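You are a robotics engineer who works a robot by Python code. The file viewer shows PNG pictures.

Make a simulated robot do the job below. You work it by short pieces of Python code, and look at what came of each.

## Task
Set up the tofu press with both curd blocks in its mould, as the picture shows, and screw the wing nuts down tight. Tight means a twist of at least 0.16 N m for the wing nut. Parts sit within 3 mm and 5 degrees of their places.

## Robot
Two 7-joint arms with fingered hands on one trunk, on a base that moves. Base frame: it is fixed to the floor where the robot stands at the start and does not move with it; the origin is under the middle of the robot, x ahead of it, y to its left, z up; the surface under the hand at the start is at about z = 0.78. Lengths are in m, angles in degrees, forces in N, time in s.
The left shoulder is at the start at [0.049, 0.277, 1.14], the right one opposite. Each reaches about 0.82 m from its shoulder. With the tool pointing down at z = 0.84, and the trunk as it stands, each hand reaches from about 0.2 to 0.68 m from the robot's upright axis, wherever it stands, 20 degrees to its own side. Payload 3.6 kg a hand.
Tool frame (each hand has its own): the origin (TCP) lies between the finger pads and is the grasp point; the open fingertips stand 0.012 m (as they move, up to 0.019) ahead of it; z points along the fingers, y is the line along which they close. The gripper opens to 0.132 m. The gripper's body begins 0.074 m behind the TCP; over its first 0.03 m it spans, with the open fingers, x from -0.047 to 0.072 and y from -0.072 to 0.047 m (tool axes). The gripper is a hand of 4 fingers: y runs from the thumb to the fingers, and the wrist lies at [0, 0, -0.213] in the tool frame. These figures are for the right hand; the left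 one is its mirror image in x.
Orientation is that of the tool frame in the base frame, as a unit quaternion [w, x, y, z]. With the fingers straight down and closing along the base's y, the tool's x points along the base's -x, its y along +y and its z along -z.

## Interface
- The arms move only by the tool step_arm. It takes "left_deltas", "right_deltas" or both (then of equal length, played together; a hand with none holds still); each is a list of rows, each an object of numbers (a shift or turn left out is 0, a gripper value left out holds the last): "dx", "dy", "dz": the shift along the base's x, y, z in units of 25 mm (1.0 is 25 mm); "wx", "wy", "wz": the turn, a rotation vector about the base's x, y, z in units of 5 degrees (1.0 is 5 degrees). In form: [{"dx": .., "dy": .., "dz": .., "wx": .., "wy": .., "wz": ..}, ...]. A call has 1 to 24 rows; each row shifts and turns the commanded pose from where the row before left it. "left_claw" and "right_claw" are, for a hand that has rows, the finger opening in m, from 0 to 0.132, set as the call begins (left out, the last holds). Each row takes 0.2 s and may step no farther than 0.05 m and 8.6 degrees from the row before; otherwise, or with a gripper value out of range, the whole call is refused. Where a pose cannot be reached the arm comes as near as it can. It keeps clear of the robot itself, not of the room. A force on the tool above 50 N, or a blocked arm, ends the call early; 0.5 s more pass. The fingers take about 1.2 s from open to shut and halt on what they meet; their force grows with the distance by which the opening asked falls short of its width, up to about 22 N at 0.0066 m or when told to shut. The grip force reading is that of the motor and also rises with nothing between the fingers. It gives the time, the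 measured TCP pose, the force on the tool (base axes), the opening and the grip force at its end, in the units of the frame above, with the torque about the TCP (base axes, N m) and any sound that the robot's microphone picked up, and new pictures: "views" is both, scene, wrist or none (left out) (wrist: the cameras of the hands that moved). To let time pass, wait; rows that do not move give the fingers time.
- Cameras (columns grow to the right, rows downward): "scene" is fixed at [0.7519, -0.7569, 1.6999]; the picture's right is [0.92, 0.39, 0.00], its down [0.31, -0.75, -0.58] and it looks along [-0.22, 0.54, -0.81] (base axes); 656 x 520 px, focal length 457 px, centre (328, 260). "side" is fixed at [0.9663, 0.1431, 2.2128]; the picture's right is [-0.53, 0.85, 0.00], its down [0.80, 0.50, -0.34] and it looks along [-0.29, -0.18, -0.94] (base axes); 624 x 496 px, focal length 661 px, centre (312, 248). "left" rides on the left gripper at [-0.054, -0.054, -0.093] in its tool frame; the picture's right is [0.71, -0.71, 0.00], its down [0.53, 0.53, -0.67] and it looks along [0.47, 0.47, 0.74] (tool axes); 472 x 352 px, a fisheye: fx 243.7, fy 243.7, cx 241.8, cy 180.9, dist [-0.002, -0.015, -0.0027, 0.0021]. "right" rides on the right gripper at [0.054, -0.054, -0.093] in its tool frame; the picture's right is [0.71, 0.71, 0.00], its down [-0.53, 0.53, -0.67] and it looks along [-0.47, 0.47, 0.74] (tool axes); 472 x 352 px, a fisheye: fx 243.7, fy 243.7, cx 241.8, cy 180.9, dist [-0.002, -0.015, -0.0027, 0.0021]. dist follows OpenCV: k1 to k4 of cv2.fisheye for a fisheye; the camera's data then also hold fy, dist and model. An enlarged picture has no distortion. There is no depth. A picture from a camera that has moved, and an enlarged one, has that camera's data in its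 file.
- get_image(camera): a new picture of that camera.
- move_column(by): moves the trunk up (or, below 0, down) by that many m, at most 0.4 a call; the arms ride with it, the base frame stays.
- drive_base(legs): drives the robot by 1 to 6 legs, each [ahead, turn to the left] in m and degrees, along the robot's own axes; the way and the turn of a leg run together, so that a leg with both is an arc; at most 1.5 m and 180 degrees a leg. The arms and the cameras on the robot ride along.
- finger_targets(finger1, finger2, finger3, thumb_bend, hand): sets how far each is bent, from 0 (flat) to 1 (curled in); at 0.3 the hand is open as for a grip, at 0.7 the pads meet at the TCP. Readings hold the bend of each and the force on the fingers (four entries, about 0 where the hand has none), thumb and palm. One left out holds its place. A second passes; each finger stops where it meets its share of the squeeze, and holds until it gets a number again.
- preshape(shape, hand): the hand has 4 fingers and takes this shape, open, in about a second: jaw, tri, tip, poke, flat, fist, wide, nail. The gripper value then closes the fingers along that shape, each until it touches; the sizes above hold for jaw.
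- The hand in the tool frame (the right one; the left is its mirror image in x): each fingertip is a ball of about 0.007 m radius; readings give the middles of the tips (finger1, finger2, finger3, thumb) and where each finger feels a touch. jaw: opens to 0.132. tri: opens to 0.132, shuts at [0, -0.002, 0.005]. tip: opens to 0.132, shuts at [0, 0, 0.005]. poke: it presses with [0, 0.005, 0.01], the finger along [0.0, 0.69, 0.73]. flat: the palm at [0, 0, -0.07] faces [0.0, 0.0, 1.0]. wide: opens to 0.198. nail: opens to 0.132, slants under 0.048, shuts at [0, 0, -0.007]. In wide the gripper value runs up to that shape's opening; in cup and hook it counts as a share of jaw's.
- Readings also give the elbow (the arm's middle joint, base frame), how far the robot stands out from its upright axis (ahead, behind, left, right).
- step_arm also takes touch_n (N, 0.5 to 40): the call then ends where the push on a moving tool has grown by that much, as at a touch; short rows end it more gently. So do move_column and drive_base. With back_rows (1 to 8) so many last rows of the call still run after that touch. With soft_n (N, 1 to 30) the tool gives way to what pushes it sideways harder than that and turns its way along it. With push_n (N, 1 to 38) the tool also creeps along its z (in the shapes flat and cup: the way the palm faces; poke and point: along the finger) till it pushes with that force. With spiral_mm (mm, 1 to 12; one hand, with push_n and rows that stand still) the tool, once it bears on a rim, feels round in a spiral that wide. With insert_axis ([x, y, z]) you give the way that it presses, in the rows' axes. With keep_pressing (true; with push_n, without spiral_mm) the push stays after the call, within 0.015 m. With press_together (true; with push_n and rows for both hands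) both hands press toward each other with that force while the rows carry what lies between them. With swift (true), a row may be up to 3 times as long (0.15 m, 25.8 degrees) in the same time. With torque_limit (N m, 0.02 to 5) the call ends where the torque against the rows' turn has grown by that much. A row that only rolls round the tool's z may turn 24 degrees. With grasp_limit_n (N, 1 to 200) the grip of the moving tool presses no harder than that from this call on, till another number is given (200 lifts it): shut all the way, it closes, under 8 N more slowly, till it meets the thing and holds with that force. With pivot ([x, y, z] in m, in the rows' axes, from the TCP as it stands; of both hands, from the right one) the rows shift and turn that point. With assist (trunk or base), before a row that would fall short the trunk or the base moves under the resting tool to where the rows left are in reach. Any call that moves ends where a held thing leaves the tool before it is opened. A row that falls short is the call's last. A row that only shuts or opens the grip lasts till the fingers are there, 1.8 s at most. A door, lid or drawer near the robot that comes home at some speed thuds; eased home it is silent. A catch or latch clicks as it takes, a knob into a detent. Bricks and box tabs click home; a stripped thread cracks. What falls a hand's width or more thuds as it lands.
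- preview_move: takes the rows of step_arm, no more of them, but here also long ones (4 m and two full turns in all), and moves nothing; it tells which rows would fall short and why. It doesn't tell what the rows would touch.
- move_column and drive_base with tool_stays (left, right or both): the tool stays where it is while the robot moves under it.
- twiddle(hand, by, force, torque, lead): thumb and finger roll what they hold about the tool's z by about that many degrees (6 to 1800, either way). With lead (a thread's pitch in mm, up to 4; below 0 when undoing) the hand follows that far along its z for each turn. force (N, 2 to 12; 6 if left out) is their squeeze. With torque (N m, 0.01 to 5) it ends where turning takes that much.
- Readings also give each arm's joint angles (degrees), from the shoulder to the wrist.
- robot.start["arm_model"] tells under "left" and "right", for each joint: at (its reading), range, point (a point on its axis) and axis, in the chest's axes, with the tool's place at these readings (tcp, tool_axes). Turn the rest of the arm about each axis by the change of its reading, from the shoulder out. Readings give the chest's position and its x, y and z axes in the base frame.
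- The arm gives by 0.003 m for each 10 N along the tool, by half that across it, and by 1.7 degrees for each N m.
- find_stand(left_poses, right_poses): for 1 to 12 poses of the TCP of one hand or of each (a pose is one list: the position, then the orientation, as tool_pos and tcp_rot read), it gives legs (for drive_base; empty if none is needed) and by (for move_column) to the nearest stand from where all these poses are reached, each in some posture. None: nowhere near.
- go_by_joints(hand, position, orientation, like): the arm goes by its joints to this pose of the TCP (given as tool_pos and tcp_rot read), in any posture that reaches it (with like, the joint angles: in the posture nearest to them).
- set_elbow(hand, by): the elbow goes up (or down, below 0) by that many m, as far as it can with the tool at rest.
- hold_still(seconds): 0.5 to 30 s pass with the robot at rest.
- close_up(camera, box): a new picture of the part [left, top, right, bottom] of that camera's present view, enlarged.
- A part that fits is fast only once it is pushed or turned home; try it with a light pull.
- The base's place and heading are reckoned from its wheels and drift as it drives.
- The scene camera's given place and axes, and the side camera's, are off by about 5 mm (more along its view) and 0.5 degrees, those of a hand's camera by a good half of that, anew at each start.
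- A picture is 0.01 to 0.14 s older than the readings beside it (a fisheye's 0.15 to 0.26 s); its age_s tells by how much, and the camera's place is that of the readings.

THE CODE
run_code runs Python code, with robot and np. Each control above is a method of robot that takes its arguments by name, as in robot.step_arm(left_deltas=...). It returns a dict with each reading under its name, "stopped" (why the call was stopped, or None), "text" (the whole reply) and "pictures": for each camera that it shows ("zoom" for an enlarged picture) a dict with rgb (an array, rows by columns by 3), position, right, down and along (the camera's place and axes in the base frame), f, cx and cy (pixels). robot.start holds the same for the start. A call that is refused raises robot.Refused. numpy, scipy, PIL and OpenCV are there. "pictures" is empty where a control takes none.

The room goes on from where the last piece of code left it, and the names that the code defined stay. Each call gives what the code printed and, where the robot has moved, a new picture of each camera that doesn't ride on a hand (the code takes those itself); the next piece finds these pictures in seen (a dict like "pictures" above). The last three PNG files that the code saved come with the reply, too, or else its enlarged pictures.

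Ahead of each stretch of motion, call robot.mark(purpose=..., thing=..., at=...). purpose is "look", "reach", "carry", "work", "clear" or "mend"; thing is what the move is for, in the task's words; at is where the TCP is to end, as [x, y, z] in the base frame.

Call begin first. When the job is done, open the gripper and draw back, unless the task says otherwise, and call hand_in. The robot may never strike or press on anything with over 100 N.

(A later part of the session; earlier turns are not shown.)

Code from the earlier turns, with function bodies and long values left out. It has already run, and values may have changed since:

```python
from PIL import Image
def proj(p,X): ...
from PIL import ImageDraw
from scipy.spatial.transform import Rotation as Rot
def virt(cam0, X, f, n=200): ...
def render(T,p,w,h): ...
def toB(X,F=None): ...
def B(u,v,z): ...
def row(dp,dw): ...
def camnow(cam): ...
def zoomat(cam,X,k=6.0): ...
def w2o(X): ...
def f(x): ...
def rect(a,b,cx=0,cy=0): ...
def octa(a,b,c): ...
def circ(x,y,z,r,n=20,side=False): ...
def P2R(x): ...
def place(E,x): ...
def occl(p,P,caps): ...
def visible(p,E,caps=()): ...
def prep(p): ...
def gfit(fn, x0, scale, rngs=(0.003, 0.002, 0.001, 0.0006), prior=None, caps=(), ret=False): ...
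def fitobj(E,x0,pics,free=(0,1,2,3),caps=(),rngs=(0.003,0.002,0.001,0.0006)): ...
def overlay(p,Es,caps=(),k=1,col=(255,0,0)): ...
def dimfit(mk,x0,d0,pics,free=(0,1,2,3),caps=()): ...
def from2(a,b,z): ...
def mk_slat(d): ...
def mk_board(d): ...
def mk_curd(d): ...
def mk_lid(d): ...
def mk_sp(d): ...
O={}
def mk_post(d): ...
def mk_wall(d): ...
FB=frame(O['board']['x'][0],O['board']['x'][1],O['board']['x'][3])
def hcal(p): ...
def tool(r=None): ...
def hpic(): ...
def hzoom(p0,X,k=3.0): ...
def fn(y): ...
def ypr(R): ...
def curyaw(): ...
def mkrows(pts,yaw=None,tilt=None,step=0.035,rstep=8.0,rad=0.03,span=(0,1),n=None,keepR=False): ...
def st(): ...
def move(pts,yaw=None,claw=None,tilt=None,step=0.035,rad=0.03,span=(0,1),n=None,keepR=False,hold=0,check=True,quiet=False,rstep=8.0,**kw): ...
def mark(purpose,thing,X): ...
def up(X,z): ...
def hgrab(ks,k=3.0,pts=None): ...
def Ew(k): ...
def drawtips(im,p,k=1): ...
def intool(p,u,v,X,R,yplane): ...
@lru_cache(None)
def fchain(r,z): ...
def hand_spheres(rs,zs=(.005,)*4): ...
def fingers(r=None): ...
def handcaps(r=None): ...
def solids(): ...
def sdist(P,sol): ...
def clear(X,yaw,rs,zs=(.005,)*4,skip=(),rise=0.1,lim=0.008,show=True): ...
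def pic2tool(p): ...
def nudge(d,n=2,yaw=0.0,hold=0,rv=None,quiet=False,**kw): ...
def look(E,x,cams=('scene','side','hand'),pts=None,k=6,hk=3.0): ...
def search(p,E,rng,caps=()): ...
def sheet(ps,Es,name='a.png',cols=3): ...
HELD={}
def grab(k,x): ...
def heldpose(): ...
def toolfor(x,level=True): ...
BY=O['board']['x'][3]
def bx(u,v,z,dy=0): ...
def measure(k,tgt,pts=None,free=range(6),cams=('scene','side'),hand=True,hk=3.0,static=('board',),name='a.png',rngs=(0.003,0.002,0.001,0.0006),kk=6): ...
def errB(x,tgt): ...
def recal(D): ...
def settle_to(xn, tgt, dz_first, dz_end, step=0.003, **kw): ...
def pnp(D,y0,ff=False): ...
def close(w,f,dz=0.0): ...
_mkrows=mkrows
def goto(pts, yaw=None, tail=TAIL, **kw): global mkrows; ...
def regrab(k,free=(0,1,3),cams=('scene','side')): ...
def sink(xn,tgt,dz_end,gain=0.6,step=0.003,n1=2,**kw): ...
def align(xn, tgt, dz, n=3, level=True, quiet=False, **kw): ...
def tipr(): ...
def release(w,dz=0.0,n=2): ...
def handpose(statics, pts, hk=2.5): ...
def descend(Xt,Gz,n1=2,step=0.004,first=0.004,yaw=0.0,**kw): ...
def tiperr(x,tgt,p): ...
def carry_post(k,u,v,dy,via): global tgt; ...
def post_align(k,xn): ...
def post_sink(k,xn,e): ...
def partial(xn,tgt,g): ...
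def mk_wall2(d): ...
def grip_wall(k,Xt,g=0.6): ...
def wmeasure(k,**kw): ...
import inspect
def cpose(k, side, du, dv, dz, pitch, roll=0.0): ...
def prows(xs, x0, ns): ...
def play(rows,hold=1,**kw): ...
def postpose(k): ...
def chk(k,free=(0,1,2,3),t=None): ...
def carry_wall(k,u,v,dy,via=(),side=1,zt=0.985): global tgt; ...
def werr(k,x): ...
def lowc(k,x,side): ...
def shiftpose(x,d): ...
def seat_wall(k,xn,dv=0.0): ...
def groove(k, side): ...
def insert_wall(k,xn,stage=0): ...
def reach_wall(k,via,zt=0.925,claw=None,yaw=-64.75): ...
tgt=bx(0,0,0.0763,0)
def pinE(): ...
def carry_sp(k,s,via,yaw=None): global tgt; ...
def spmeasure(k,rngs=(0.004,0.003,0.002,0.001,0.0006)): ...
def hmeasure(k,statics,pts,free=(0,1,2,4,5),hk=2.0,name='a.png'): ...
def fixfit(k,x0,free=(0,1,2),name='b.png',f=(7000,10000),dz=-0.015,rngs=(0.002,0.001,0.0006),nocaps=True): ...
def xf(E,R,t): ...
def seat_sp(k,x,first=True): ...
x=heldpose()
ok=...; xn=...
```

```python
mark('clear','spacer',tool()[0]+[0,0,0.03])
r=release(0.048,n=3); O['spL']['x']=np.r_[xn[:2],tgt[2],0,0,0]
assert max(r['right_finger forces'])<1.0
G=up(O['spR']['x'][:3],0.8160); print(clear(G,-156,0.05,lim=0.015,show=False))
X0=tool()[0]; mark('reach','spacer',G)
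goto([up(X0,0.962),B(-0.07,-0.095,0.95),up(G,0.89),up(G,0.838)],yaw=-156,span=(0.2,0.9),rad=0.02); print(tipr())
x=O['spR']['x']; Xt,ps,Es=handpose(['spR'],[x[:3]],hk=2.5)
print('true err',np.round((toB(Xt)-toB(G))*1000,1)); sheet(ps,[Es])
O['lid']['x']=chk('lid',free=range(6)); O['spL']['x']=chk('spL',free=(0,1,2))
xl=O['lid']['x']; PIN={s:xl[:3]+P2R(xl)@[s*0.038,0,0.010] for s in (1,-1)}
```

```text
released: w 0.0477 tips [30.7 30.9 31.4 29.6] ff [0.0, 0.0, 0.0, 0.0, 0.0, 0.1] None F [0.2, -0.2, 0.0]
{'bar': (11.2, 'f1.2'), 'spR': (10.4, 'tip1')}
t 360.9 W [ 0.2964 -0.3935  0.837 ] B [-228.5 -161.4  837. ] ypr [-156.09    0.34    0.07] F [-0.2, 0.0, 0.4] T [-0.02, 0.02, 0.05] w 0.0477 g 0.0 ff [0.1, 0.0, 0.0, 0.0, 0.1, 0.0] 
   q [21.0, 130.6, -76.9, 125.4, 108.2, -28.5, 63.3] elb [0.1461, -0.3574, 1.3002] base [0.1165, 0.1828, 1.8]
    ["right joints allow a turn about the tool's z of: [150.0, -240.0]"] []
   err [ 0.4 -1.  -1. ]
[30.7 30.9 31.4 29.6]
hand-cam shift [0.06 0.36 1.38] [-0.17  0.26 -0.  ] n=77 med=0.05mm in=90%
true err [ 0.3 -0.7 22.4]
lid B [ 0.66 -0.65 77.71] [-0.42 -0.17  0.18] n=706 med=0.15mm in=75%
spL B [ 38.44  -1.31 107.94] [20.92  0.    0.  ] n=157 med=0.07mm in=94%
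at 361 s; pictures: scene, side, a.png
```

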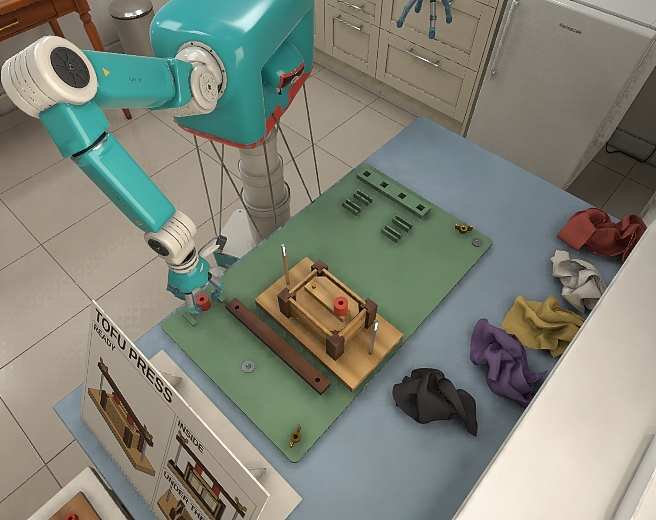

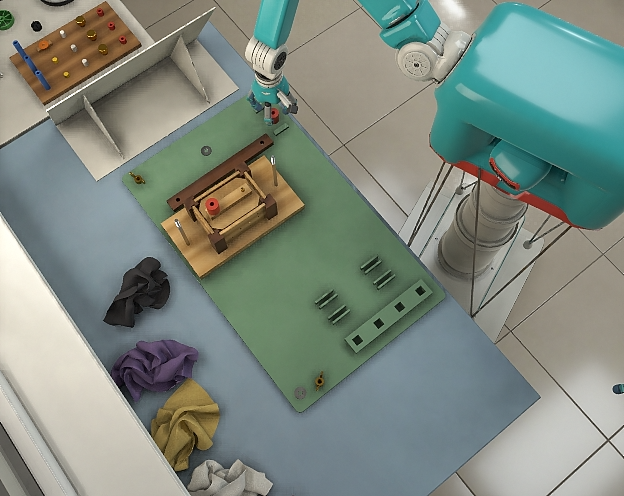

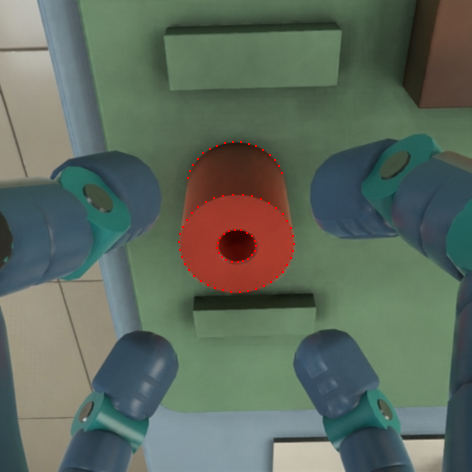

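```python
Xm=(Xt+tool()[0])/2; Xm[:2]=G[:2]+0.6*(Xm[:2]-G[:2])
r=descend(Xm,G,n1=2,step=0.005,touch_n=3); assert not r.get('stopped')
close(0.0,12); print(tipr())
def spmeasure(k,rngs=(0.004,0.003,0.002,0.001,0.0006)):
    x=fixfit(k,heldpose(),rngs=rngs); grab(k,x); return x
xn=carry_sp('spR',-1,[B(-0.17,-0.14,0.935),B(-0.065,-0.08,0.962)])
xh=hmeasure('spR',['lid','P2','P4','P1','P3'],[tgt[:3]-[0,0,0.02],tgt[:3]+0.03*FB[2]-[0,0,0.03]],hk=1.6)
```

```text
t 362.5 W [ 0.2962 -0.3932  0.8163] B [-228.8 -161.2  816.3] ypr [-156.09    0.34    0.07] F [0.7, 0.4, 0.3] T [0.01, -0.01, -0.02] w 0.0477 g 0.1 ff [0.0, 0.0, 0.1, 0.1, 0.0, 0.1] 
   q [18.6, 127.1, -76.5, 124.5, 103.0, -26.3, 68.0] elb [0.1554, -0.3677, 1.2864] base [0.1165, 0.1828, 1.8]
    ["right joints allow a turn about the tool's z of: [150.0, -240.0]"] []
   err [ 0.1 -0.8  0.3] tips [30.7 30.9 31.4 29.6]
t 364.3 W [ 0.2964 -0.393   0.8158] B [-228.7 -161.   815.8] ypr [-156.09    0.34    0.07] F [0.7, 0.1, -0.4] T [0.0, 0.0, -0.02] w 0.0215 g 12.2 ff [10.7, 12.2, 10.3, 0.0, 12.9, 0.0] 
   q [18.5, 126.9, -76.4, 124.5, 102.8, -26.3, 68.2] elb [0.1548, -0.368, 1.2848] base [0.1165, 0.1828, 1.8]
    ["right joints allow a turn about the tool's z of: [150.0, -240.0]"] ['right_mean force: [0.22, -0.08, 0.14]', 'right_touch: [[0.0139, -0.0007, 0.0052], [-0.0013, 0.0124, 0.0056], [-0.0135, 0.0007, 0.0048], [0.0017, -0.0146, 0.0057]]']
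[18.5 17.2 17.5 17.6]
t 367.9 W [ 0.5331 -0.3104  0.9379] B [-37.1   0.7 937.9] ypr [-156.09   -0.09   -0.14] F [0.7, -0.8, -0.3] T [0.04, -0.02, -0.05] w 0.0219 g 11.4 ff [11.0, 12.0, 10.5, 0.0, 12.6, 0.1] 
   q [39.6, 92.7, -35.5, 102.6, 95.5, -88.8, 89.7] elb [0.2554, -0.3949, 1.1537] base [0.1165, 0.1828, 1.8]
    ["right joints allow a turn about the tool's z of: [80.0, -260.0]"] ['right_touch: [[0.0152, -0.001, 0.0044], [-0.0008, 0.0138, 0.0062], [-0.0128, 0.0014, 0.0049], [0.0014, -0.0132, 0.0045]]']
   err [0.3 1.1 0.2]
fixed du,dv,dz=0.61 1.66 16.34 mm  dyaw -0.00 pitch -0.09 roll -0.14 n=106 med=0.14mm in=65%
pred du,dv,dz=0.61 1.66 16.34 mm  dyaw -0.00 pitch -0.09 roll -0.14
in-hand du,dv,dz=-0.24 0.62 16.21 mm  dyaw -0.00 pitch 0.12 roll -0.15 n=130 med=0.10mm in=80%
cam shift [1.06 0.71 0.31] [-0.32  0.01  0.04] n=1204 med=0.15mm in=72%
RESULT du,dv,dz=0.50 1.67 16.53 mm  dyaw -0.00 pitch -0.01 roll 0.14
at 368 s; pictures: scene, side, b.png, a.png
```

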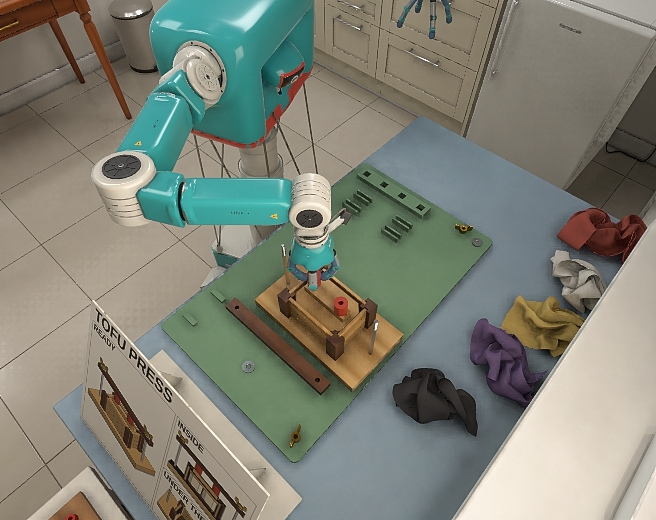

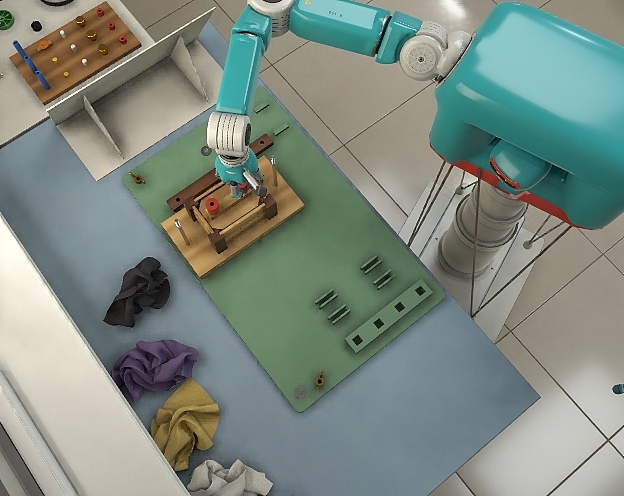

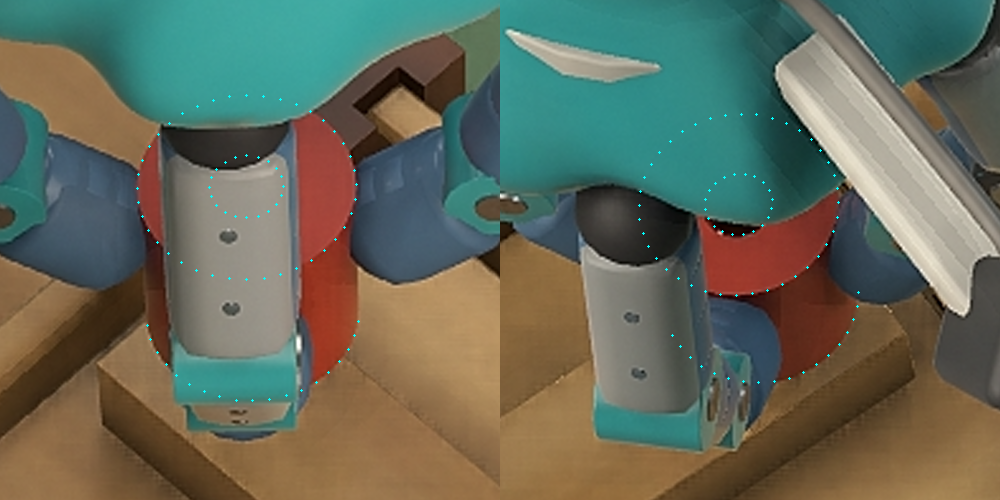

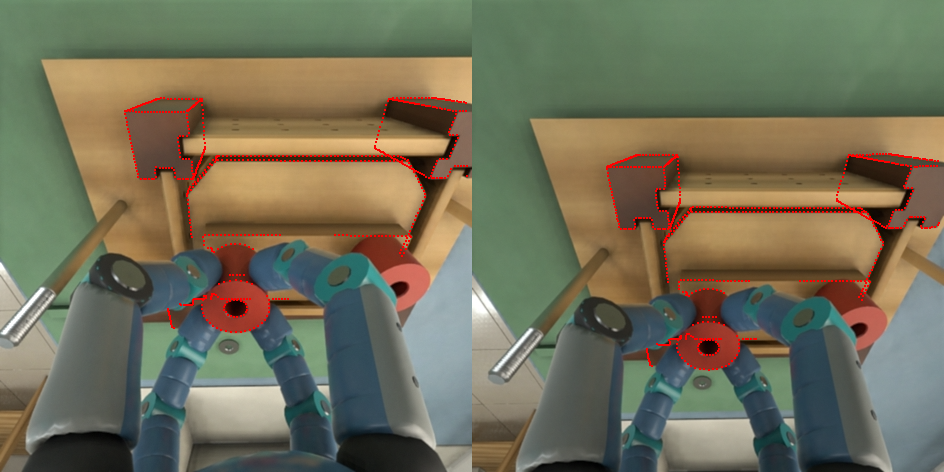

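```python
xn,ok=seat_sp('spR',xn); print(ok)
```

```text
t 369.1 W [ 0.5333 -0.312   0.9319] B [-36.3  -0.7 931.9] ypr [-156.09   -0.09   -0.14] F [-1.1, 0.1, -0.5] T [0.0, 0.02, 0.01] w 0.0219 g 11.5 ff [11.0, 12.2, 10.5, 0.0, 12.5, 0.0] 
   q [38.7, 92.7, -35.7, 102.6, 95.1, -87.8, 89.5] elb [0.2574, -0.4003, 1.151] base [0.1165, 0.1828, 1.8]
    ["right joints allow a turn about the tool's z of: [80.0, -260.0]"] ['right_touch: [[0.0144, -0.0013, 0.0044], [-0.0014, 0.0143, 0.0063], [-0.0136, 0.0009, 0.0045], [0.0008, -0.013, 0.0052]]']
fixed du,dv,dz=0.62 -0.00 10.04 mm  dyaw -0.00 pitch -0.09 roll -0.14 n=105 med=0.13mm in=70%
t 370.9 W [ 0.5317 -0.3114  0.9222] B [-38.1  -0.7 922.2] ypr [-156.09   -0.09   -0.14] F [-1.2, -0.6, 1.7] T [-0.02, -0.03, 0.0] w 0.022 g 12.1 ff [11.3, 12.2, 11.0, 0.0, 12.8, 0.1] 
   q [37.8, 92.3, -36.1, 102.8, 94.3, -86.6, 89.7] elb [0.2542, -0.3988, 1.1519] base [0.1165, 0.1828, 1.8]
    ["right joints allow a turn about the tool's z of: [80.0, -260.0]"] ['right_touch: [[0.0148, -0.0006, 0.0046], [-0.001, 0.0137, 0.0059], [-0.0128, 0.0005, 0.0045], [0.0005, -0.0128, 0.0051]]']
fixed du,dv,dz=-0.21 0.20 0.43 mm  dyaw -0.00 pitch -0.09 roll -0.14 n=99 med=0.15mm in=63%
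True
at 371 s; pictures: scene, side, b.png
```

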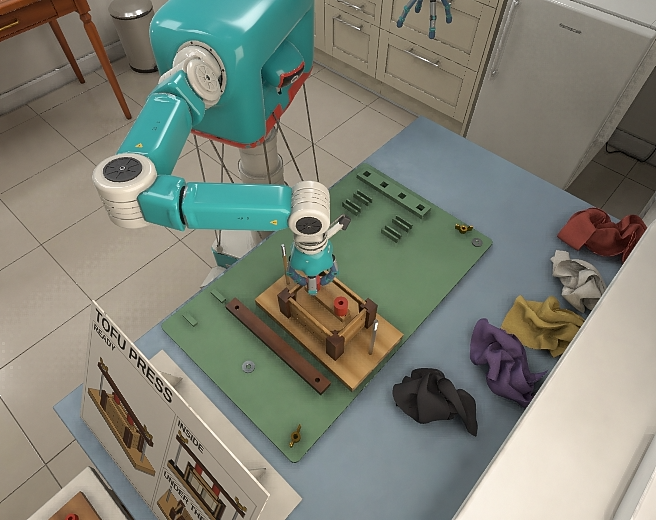

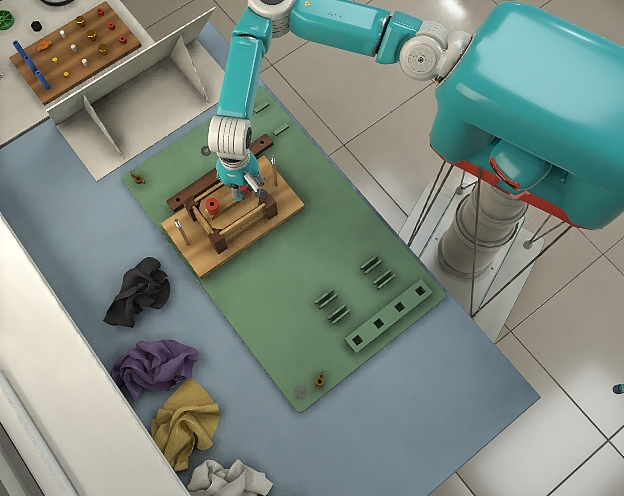

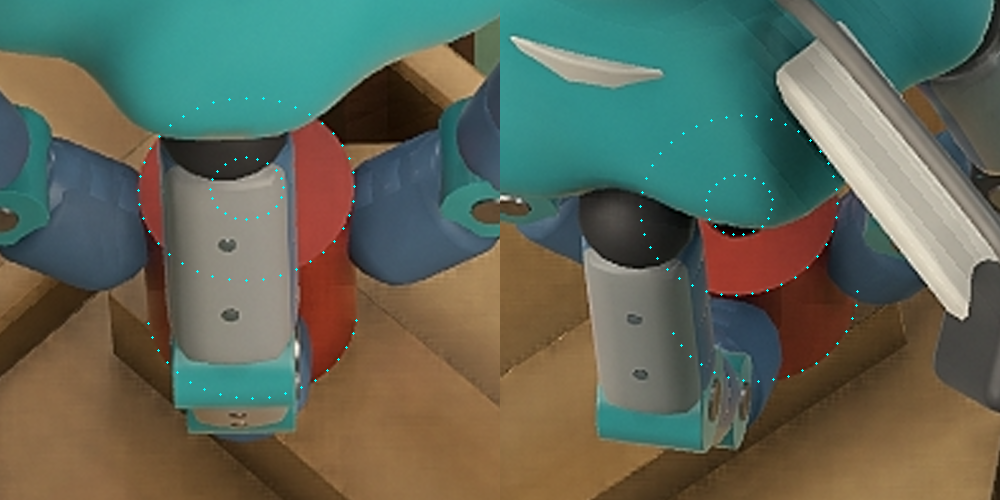

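```python
mark('clear','spacer',tool()[0]+[0,0,0.03])
r=release(0.048,n=3); O['spR']['x']=np.r_[xn[:2],tgt[2],0,0,0]
assert max(r['right_finger forces'])<1.0
print(O['bar']['x'],O['bar']['d'],toB(O['bar']['x'][:3]),O['board'].get('d'))
G=up(O['bar']['x'][:3],0.8045)
for yaw in (-64.75,-154.75,25.25,115.25):
    for w in (0.05,0.058,0.062): print(yaw,w,clear(G,yaw,w,lim=0.012,show=False))
```

```text
released: w 0.0475 tips [30.1 31.2 31.5 31.7] ff [0.1, 0.0, 0.0, 0.1, 0.0, 0.0] None F [0.9, 1.2, 0.0]
[  0.4874  -0.4162   0.8049 -19.7508   0.       0.    ] [0.2903 0.0297 0.0158 0.0051 0.1222] [-0.042  -0.1144  0.8049] [0.2902 0.1601 0.0167 0.0691 0.049 ]
-64.75 0.05 {'board': (-9.8, 'f2.2'), 'bar': (0.3, 'tip1'), 'P3': (5.4, 'f1.1')}
-64.75 0.058 {'board': (-12.2, 'f2.2'), 'bar': (3.1, 'tip1'), 'P3': (4.1, 'f1.1'), 'W1': (11.5, 'f2.1')}
-64.75 0.062 {'board': (-12.2, 'f2.2'), 'bar': (4.5, 'tip1'), 'P3': (3.5, 'f1.1'), 'W1': (10.9, 'f2.1')}
-154.75 0.05 {'board': (-9.8, 'f1.2'), 'bar': (0.3, 'tip4'), 'lid': (6.8, 'cam'), 'lidplate': (8.9, 'cam'), 'spR': (2.4, 'cam'), 'P3': (4.1, 'cam'), 'W1': (4.5, 'cam'), 'W4': (11.2, 'cam')}
-154.75 0.058 {'board': (-12.2, 'f1.2'), 'bar': (3.1, 'tip2'), 'lid': (6.8, 'cam'), 'lidplate': (8.9, 'cam'), 'spR': (2.4, 'cam'), 'P3': (4.1, 'f4.1'), 'W1': (4.5, 'cam'), 'W4': (11.2, 'cam')}
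-154.75 0.062 {'board': (-12.2, 'f1.2'), 'bar': (4.5, 'tip4'), 'lid': (6.8, 'cam'), 'lidplate': (8.9, 'cam'), 'spR': (2.4, 'cam'), 'P3': (3.5, 'f4.1'), 'W1': (4.5, 'cam'), 'W4': (11.2, 'cam')}
25.25 0.05 {'board': (-9.8, 'f3.2'), 'bar': (0.3, 'tip2'), 'P3': (5.4, 'f2.1')}
25.25 0.058 {'board': (-12.2, 'f3.2'), 'bar': (3.1, 'tip2'), 'P3': (4.1, 'f2.1'), 'W1': (11.5, 'f3.1')}
25.25 0.062 {'board': (-12.2, 'f3.2'), 'bar': (4.5, 'tip2'), 'P3': (3.5, 'f2.1'), 'W1': (10.9, 'f3.1')}
115.25 0.05 {'board': (-9.8, 'f4.2'), 'bar': (0.3, 'tip3'), 'P3': (5.4, 'f3.1')}
115.25 0.058 {'board': (-12.2, 'f4.2'), 'bar': (3.1, 'tip1'), 'P3': (4.1, 'f3.1'), 'W1': (11.5, 'f4.1')}
115.25 0.062 {'board': (-12.2, 'f4.2'), 'bar': (4.5, 'tip3'), 'P3': (3.5, 'f3.1'), 'W1': (10.9, 'f4.1')}
at 372 s; pictures: scene, side
```

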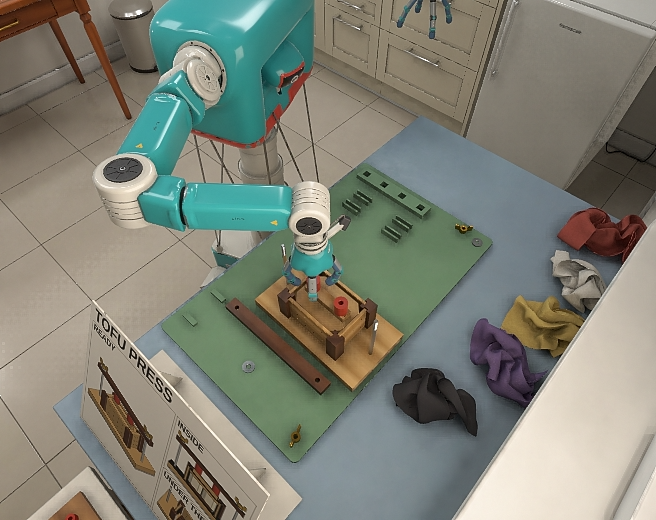

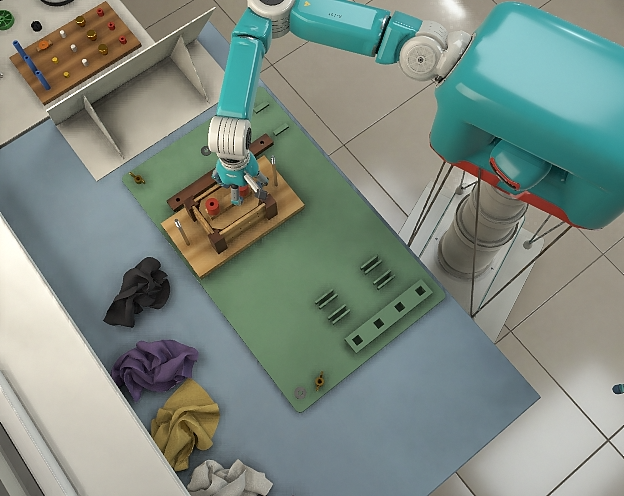

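```python
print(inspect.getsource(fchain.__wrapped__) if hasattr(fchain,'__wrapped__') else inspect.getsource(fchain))
for r_ in (0.031,0.04,0.05,0.06,0.0725): print(r_,np.round(np.array(fchain(r_,0.005))*1000,1).tolist())
xb=O['bar']['x']; nb=P2R(xb)[:,1]
for r_ in (0.04,0.05,0.06,0.066,0.0725):
    for z in (0.8045,0.8065):
        off=r_*0.7071-(0.015+0.007+0.0015); Gq=up(xb[:3]-off*nb,z)
        print(r_,z,round(off*1000,1),clear(Gq,-64.75,[r_]*4,lim=0.012,show=False))
for sft in (0.012,0.016,0.02,0.024):
    print(sft,clear(up(xb[:3]-sft*nb,0.8040),-64.75,[0.031]*4,skip=('bar',),lim=0.012,show=False))
```

```text
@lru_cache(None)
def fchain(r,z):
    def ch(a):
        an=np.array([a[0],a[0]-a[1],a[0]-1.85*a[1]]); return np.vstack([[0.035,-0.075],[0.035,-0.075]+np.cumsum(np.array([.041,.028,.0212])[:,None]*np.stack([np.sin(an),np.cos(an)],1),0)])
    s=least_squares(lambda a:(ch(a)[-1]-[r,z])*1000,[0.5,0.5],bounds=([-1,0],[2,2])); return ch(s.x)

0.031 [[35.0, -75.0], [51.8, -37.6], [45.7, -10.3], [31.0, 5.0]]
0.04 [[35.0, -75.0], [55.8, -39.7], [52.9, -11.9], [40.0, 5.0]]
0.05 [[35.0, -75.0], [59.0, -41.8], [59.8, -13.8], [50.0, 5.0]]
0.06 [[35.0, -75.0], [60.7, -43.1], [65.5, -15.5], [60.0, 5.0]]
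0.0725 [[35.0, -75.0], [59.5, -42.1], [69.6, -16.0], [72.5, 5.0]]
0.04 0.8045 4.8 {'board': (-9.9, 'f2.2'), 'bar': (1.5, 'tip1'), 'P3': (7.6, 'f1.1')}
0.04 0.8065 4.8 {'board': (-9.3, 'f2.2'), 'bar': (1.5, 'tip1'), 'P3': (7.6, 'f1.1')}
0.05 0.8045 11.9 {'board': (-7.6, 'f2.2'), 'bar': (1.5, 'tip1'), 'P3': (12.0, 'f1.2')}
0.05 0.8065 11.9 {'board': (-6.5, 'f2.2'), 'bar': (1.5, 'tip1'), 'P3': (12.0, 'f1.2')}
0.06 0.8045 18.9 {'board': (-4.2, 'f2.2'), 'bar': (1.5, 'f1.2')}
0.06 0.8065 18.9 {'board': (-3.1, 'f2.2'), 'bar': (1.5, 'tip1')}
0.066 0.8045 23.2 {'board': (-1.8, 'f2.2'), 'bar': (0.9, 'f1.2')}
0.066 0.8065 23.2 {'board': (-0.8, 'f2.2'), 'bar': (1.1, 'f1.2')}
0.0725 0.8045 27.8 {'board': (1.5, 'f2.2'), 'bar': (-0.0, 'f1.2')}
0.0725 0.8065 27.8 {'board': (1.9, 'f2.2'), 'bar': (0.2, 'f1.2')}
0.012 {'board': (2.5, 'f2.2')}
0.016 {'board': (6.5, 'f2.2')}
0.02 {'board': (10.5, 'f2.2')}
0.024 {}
at 372 s; pictures: none, as the robot has not moved
```

```python
def pathclear(pts,yaw,w0,w1,skip=(),span=(0,1),rad=0.03,tilt=None,lim=0.012):
    rows,_=_mkrows(pts,yaw,tilt,0.012,4.0,rad,span,None,False); X,R=tool(); out={}; sol=[s for s in solids() if s[0] not in skip]
    for i,rw in enumerate(rows):
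        X=X+np.array([rw.get(a,0) for a in ('dx','dy','dz')])*0.025; R=Rot.from_rotvec(np.radians(5*np.array([rw.get(a,0) for a in ('wx','wy','wz')]))).as_matrix()@R
        for w in {w0 if i<len(rows)*0.4 else w1,w1}:
            hs=hand_spheres([w/2+0.0065]*4); C=np.array([X+R@h[0] for h in hs]); ra=np.array([h[1] for h in hs])
            for s in sol:
                d=sdist(C,s)-ra; j=d.argmin()
                if d[j]<lim and d[j]*1000<out.get(s[0],(99,))[0]: out[s[0]]=(round(float(d[j])*1000,1),hs[j][2],i,len(rows))
    print(out); return min([v[0] for v in out.values()]+[99])
xb=chk('bar',free=(0,1,3)); O['bar']['x']=xb; nb=P2R(xb)[:,1]
off=0.0725*0.7071-(0.015+0.007+0.0016); G=up(xb[:3]-off*nb,0.8085); X0=tool()[0]
pts=[up(X0,0.957),B(-0.042,-0.12,0.94),up(G,0.87),up(G,0.836)]
m=pathclear(pts,-65.3,0.048,0.132,skip=('spR',),span=(0.25,0.85),rad=0.025)
assert m>4
mark('reach','bar',G)
goto(pts,yaw=-65.3,span=(0.25,0.85),rad=0.025,claw=0.132,tail=[0.008,0.005,0.003,0.002]); print(tipr())
Xt,ps,Es=handpose(['bar','board','P3','P4'],[xb[:3]+P2R(xb)@[s,0,0] for s in (-0.05,0.03)],hk=1.6)
print('true err',np.round((toB(Xt)-toB(G))*1000,1)); sheet(ps,[Es])
O['spR']['x']=chk('spR',free=(0,1,2))
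```

```text
bar B [ -41.88 -114.43  -12.19] [1.16 0.   0.  ] n=730 med=0.06mm in=94%
{'P3': (4.2, 'tip1', 28, 40), 'board': (10.3, 'tip2', 39, 40)}
t 378.6 W [ 0.4789 -0.443   0.8356] B [ -40.4 -142.5  835.6] ypr [-65.4    0.03  -0.16] F [0.2, -0.6, -0.7] T [-0.01, -0.05, 0.01] w 0.1312 g 0.1 ff [0.0, 0.0, 0.0, 0.1, 0.0, 0.0] 
   q [17.7, 99.0, -39.2, 88.5, 100.7, -66.5, -25.7] elb [0.2128, -0.4068, 1.1623] base [0.1165, 0.1828, 1.8]
    ["right joints allow a turn about the tool's z of: [200.0, -140.0]"] []
   err [ 0.9 -0.4 -0.4]
[72.3 72.1 71.7 72.9]
hand-cam shift [ 0.01 -0.61  0.2 ] [-0.61  0.15  0.05] n=1153 med=0.14mm in=63%
true err [ 1.2 -1.  27.3]
spR B [-37.52  -0.14 107.91] [20.92  0.    0.  ] n=158 med=0.12mm in=86%
at 379 s; pictures: scene, side, a.png
```

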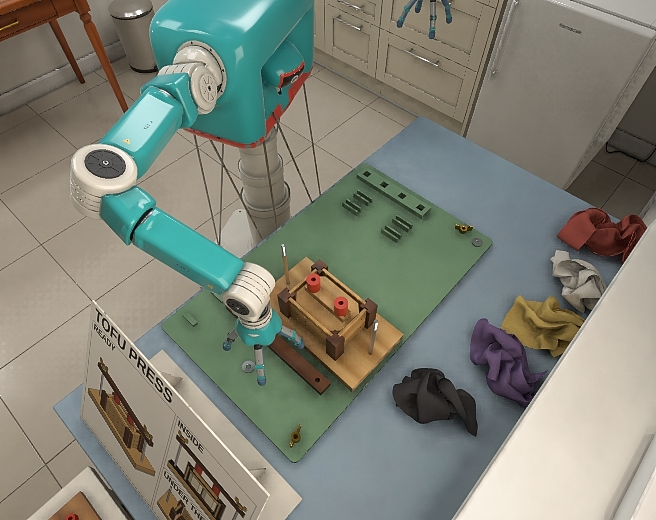

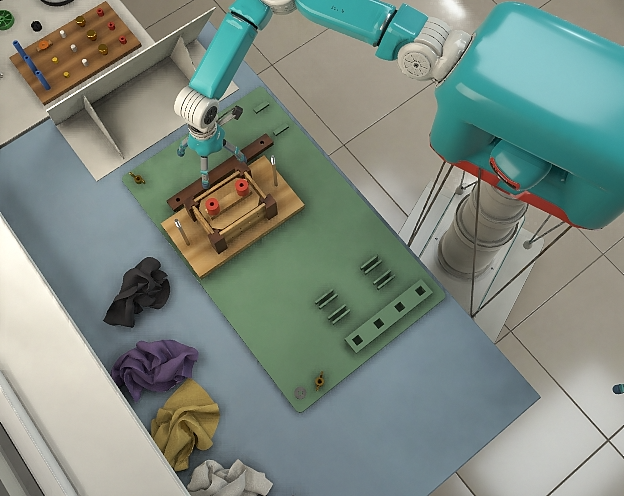

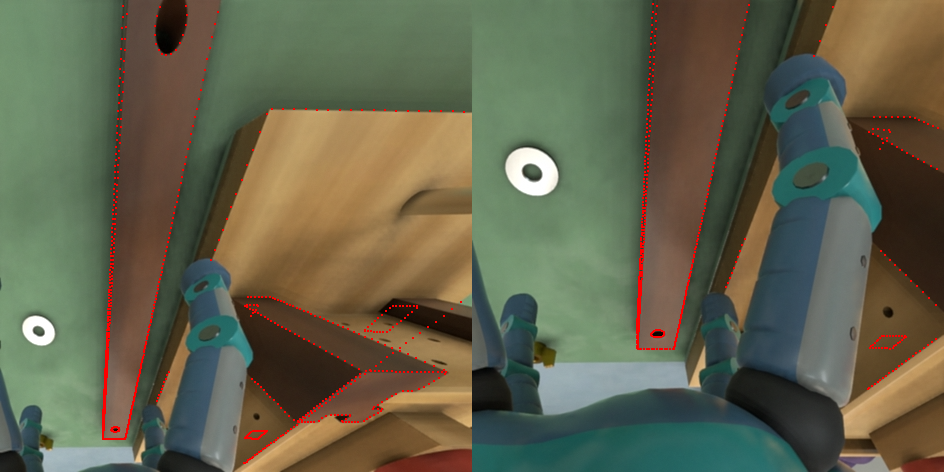

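```python
Xm=(Xt+tool()[0])/2; Xm[:2]=G[:2]+0.5*(Xm[:2]-G[:2])
r=descend(Xm,G,n1=2,step=0.004,touch_n=3)
print(r['right_finger forces'],r.get('right_touch'))
Xt,ps,Es=handpose(['bar','board','P3','P4'],[xb[:3]+P2R(xb)@[s,0,0] for s in (-0.05,0.03)],hk=1.6)
print('true err',np.round((toB(Xt)-toB(G))*1000,1)); sheet(ps,[Es])
```

```text
t 380.9 W [ 0.4781 -0.4406  0.8095] B [ -42.  -140.5  809.5] ypr [-65.4    0.03  -0.16] F [-0.5, 0.7, 0.2] T [0.02, 0.02, 0.01] w 0.1312 g 0.0 ff [0.0, 0.1, 0.1, 0.0, 0.0, 0.0] 
   q [20.0, 96.8, -43.9, 87.5, 99.2, -63.8, -25.4] elb [0.2152, -0.4067, 1.146] base [0.1165, 0.1828, 1.8]
    ["right joints allow a turn about the tool's z of: [190.0, -140.0]"] []
   err [-0.7  1.6  1. ] tips [72.3 72.1 71.7 72.9]
[0.0, 0.1, 0.1, 0.0, 0.0, 0.0] None
hand-cam shift [-1.19 -0.8  -1.33] [ 0.91 -0.57  0.02] n=911 med=0.11mm in=78%
true err [-1.5  0.4 -0.3]
at 381 s; pictures: scene, side, a.png
```

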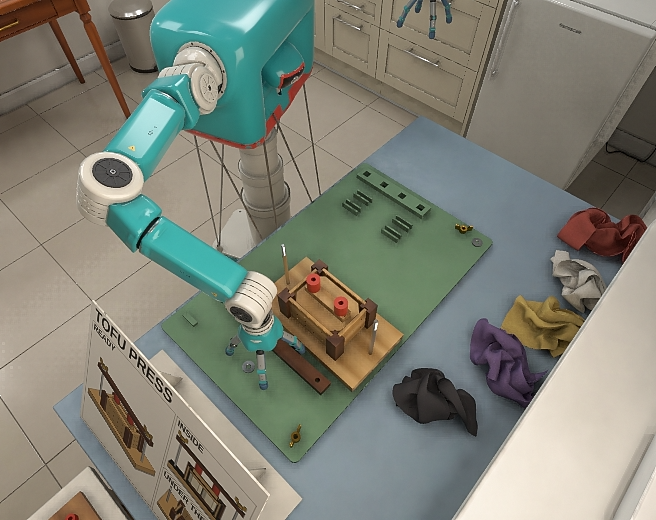

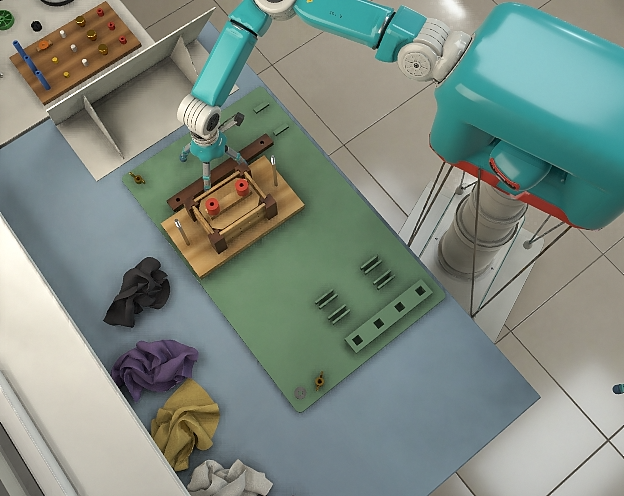

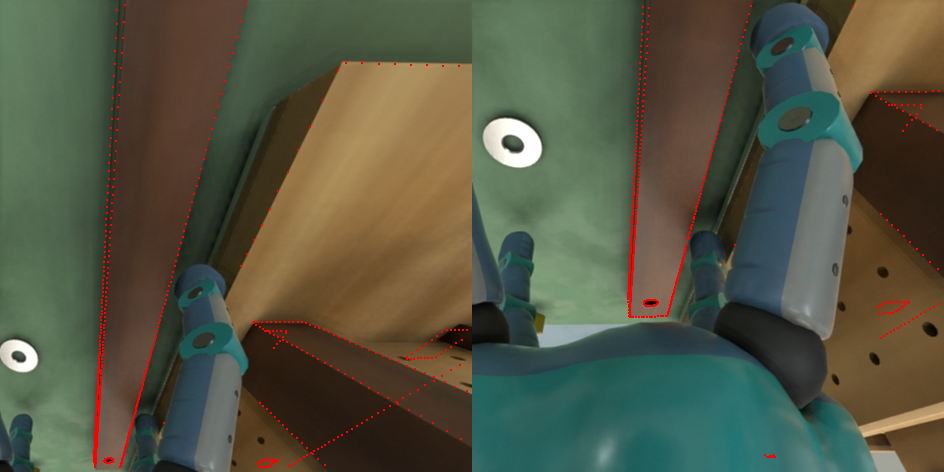

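```python
mark('work','bar',G-0.020*nb-[0,0,0.003])
rows=[row(-0.002*nb+[0,0,-0.003],[0,0,0])]+[row(-0.0045*nb,[0,0,0])]*4
r=play(rows,touch_n=6)
x=O['bar']['x'].copy(); x[:3]-=0.018*nb; O['bar']['x']=x
ps=look(None,x,cams=('scene','side'),pts=[x[:3]+P2R(x)@[s,0,0] for s in (-0.1,0.1)]); xb,info=fitobj(O['bar']['E'],x,ps,free=(0,1,3),rngs=(0.005,0.003,0.002,0.001,0.0006))
print(np.round(toB(xb[:3])*1000,2),xb[3]-BY,info); O['bar']['x']=xb; sheet(ps,[place(O['bar']['E'],xb)])
G2=up(xb[:3],0.8040)
for w in (0.049,0.06): print(clear(G2,xb[3]-45,w,lim=0.012,show=False))
```

```text
t 382.3 W [ 0.4716 -0.4611  0.8081] B [ -40.7 -162.   808.1] ypr [-65.4    0.03  -0.16] F [0.4, 0.0, -0.5] T [0.04, 0.0, -0.03] w 0.1312 g 0.0 ff [0.1, 0.2, 0.1, 0.1, 0.0, 0.0] 
   q [18.6, 97.1, -43.8, 84.4, 101.2, -63.2, -29.6] elb [0.2137, -0.4102, 1.1486] base [0.1165, 0.1828, 1.8]
    ["right joints allow a turn about the tool's z of: [200.0, -140.0]"] []
[ -41.37 -131.3   804.91] 0.6081580906172839 n=828 med=0.05mm in=93%
{'board': (7.6, 'f2.2'), 'bar': (-0.1, 'tip2')}
{'board': (4.4, 'f2.2'), 'bar': (3.8, 'tip2')}
at 382 s; pictures: scene, side, a.png
```

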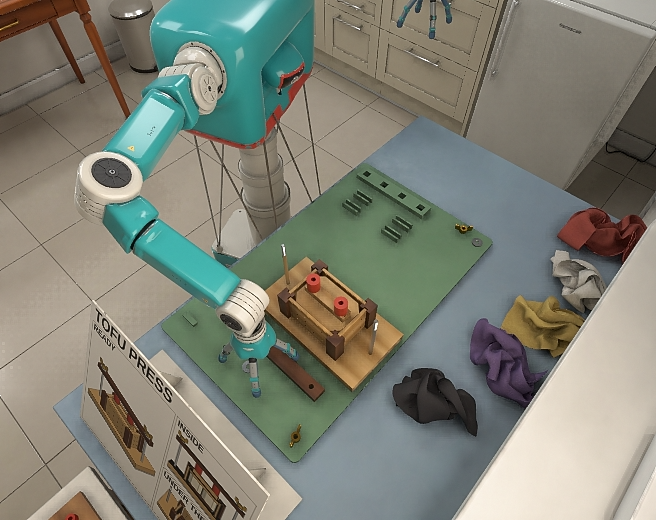

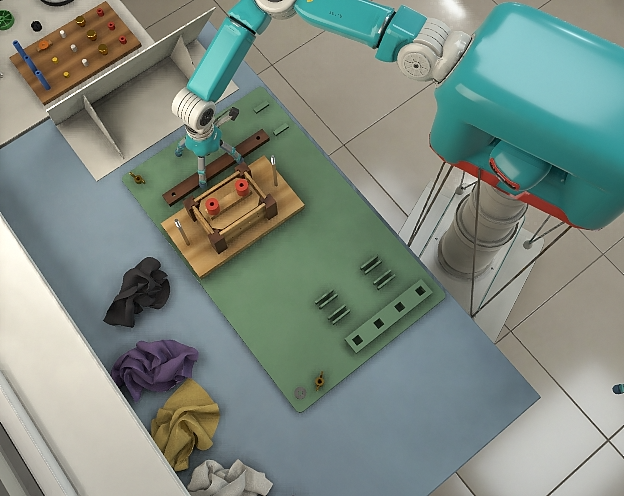

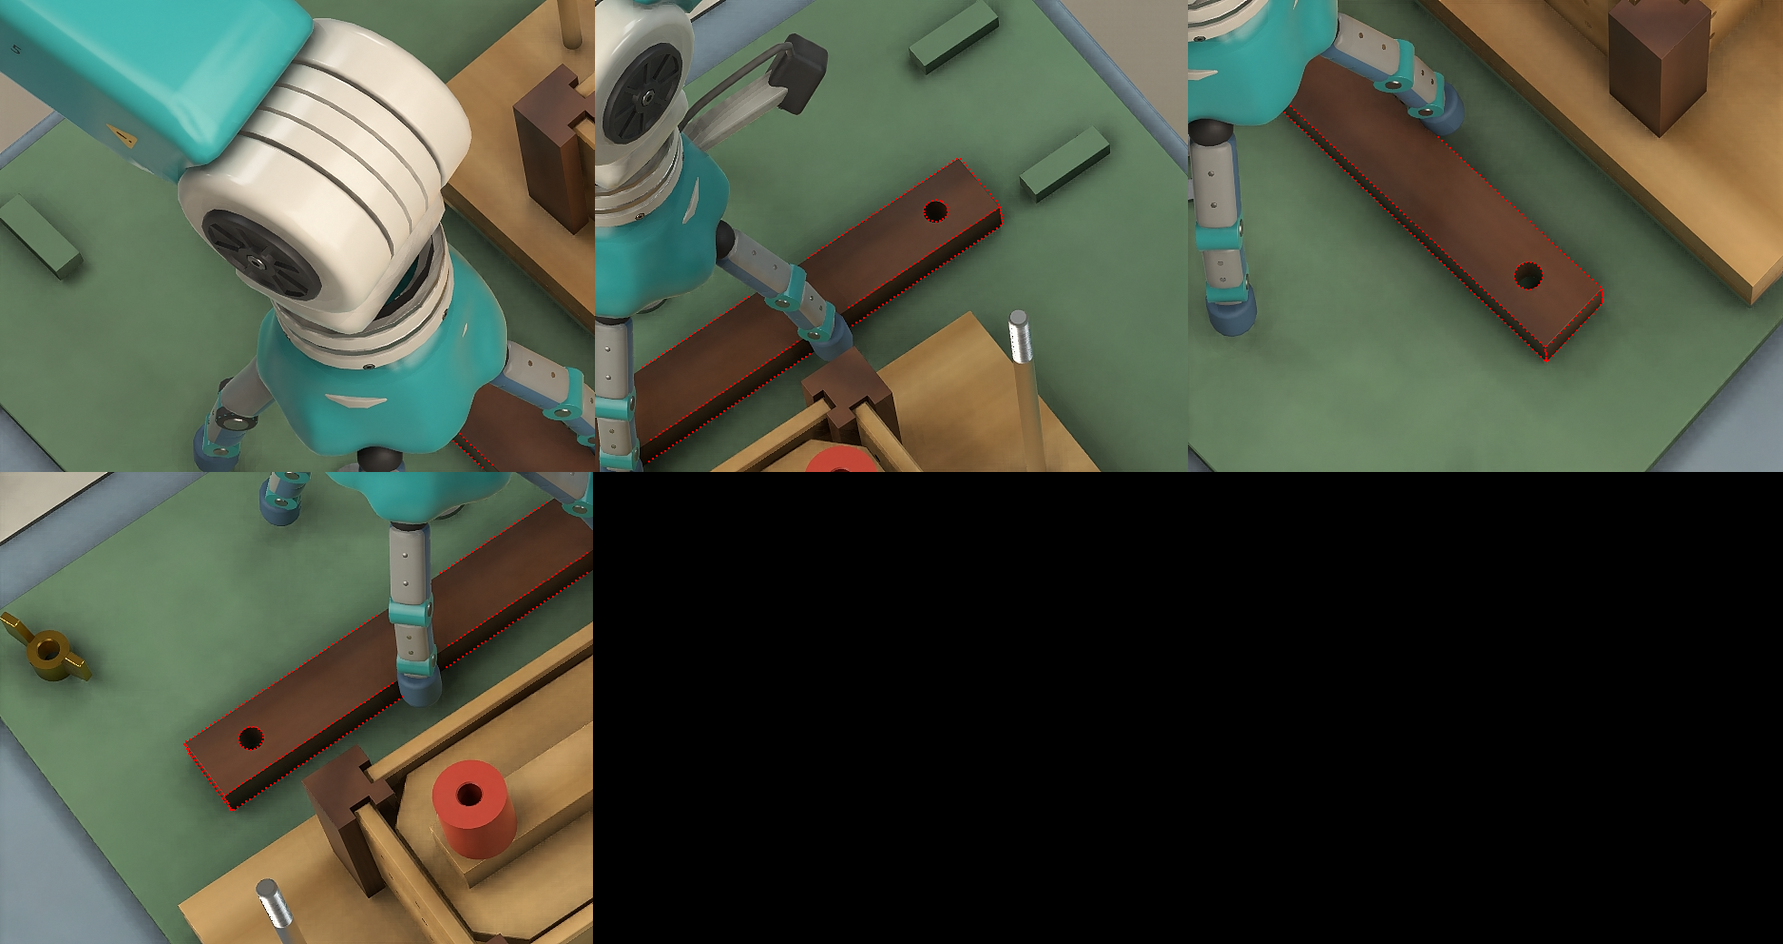

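```python
mark('reach','bar',G2)
d=G2-tool()[0]+[0,0,0.0008]; dy=(xb[3]-45)-curyaw(); print(d,dy)
r=play([row(d*f_,[0,0,np.radians(dy)*f_]) for f_ in (0.33,0.33,0.24,0.10)],right_claw=0.058); print(tipr())
ps=look(None,xb,cams=('scene','side'),pts=[xb[:3]+P2R(xb)@[s,0,0] for s in (-0.1,0.1)]); xb,info=fitobj(O['bar']['E'],xb,ps,free=(0,1,3),rngs=(0.005,0.003,0.002,0.001,0.0006))
print(np.round(toB(xb[:3])*1000,2),xb[3]-BY,info); O['bar']['x']=xb; G2=up(xb[:3],0.8040)
Xt,ps,Es=handpose(['bar','board','P3','P4'],[xb[:3]+P2R(xb)@[s,0,0] for s in (-0.06,0.03)],hk=1.6)
print('true err',np.round((toB(Xt)-toB(G2))*1000,1)); sheet(ps,[Es])
```

```text
[ 0.0104  0.0289 -0.0033] 0.095191378267387
t 383.8 W [ 0.4834 -0.4315  0.8035] B [ -40.3 -130.1  803.5] ypr [-64.93  -0.03  -0.25] F [-0.1, 0.0, -0.4] T [0.0, 0.0, 0.04] w 0.0632 g 0.1 ff [0.0, 0.0, 0.0, 0.0, 0.1, 0.0] 
   q [20.5, 95.5, -43.8, 88.5, 97.4, -64.0, -23.6] elb [0.2199, -0.408, 1.1407] base [0.1165, 0.1828, 1.8]
    ["right joints allow a turn about the tool's z of: [190.0, -140.0]"] []
[37.7 37.3 36.9 40.7]
[ -41.47 -131.3   804.91] 0.6125565232487489 n=858 med=0.05mm in=95%
hand-cam shift [-1.36  0.15 -0.04] [-0.83  0.26 -0.06] n=479 med=0.10mm in=78%
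true err [-0.1  0.8 -0.6]
at 384 s; pictures: scene, side, a.png
```

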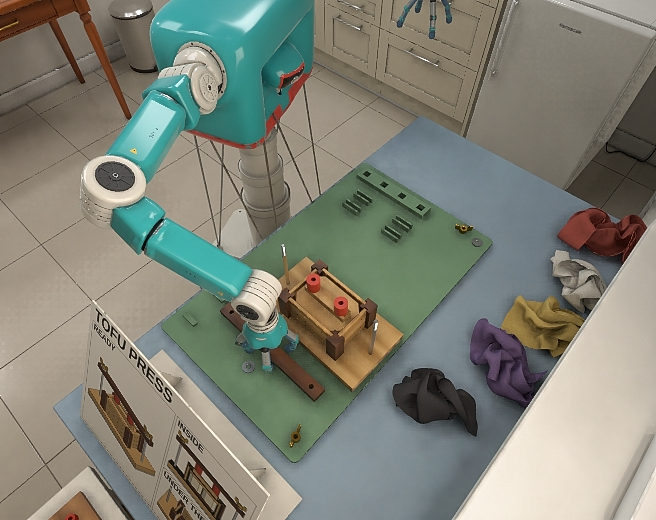

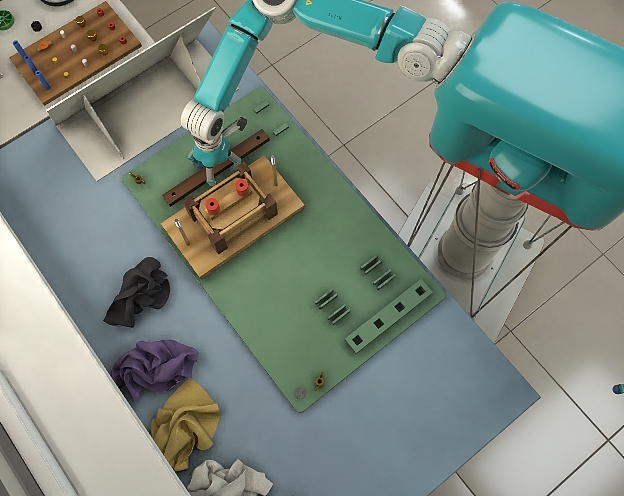

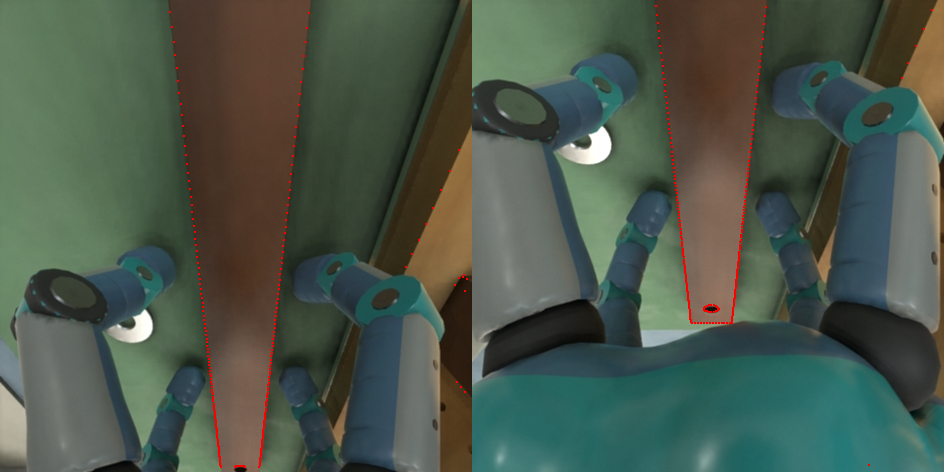

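```python
close(0.0,18); print(tipr())
ps=look(None,xb,cams=('scene','side'),pts=[xb[:3]+P2R(xb)@[s,0,0] for s in (-0.1,0.1)]); xb,info=fitobj(O['bar']['E'],xb,ps,free=range(6))
print(np.round(toB(xb[:3])*1000,2),xb[3:]-[BY,0,0],info); O['bar']['x']=xb; grab('bar',xb); print(HELD['t'],HELD['dy'])
ROD={s:B(s*0.122,0,0.958) for s in (1,-1)}
def rodsheet(name='b.png',rs=((0.004,-0.001),(0.004,-0.020),(0.004,-0.035),(0.003,0))):
    ims=[]
    for s in (1,-1):
        P=ROD[s]
        for cam in ('scene','side'):
            t=zoomat(cam,P-[0,0,0.015]); p=virt(camnow(cam),P-[0,0,0.015],11000 if cam=='scene' else 19000,500); im=Image.fromarray(render([t],p,500,500)); d=ImageDraw.Draw(im)
            for r_,z_ in rs:
                for a in np.arange(0,360,20):
                    u_,v_=proj(p,P+[r_*np.cos(np.radians(a)),r_*np.sin(np.radians(a)),z_]); d.ellipse([u_-1,v_-1,u_+1,v_+1],fill=(255,0,0))
            ims.append(im)
    sh=Image.new('RGB',(1000,1000)); [sh.paste(im,((i%2)*500,(i//2)*500)) for i,im in enumerate(ims)]; sh.save(name)
rodsheet()
```

```text
t 385.5 W [ 0.4834 -0.4317  0.8031] B [ -40.2 -130.3  803.1] ypr [-64.93  -0.03  -0.25] F [-1.4, 0.4, -0.5] T [0.03, -0.01, 0.0] w 0.0453 g 17.6 ff [16.1, 16.1, 16.1, 0.0, 16.1, 0.1] 
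   q [20.4, 95.5, -43.8, 88.5, 97.4, -64.0, -23.7] elb [0.2178, -0.4064, 1.1403] base [0.1165, 0.1828, 1.8]
    ["right joints allow a turn about the tool's z of: [190.0, -140.0]"] ['right_mean force: [-0.32, 0.17, 0.37]', 'right_touch: [[0.0213, -0.0029, 0.0051], [-0.0039, 0.0213, 0.0054], [-0.0258, 0.0023, 0.0034], [0.0033, -0.0261, 0.0039]]']
[24.8 25.4 28.1 27.4]
[ -41.18 -132.29  805.51] [ 0.6311 -0.25   -0.3577] n=794 med=0.04mm in=94%
[-0.0007 -0.0021 -0.0024] 44.643205403793495
at 386 s; pictures: scene, side, b.png
```

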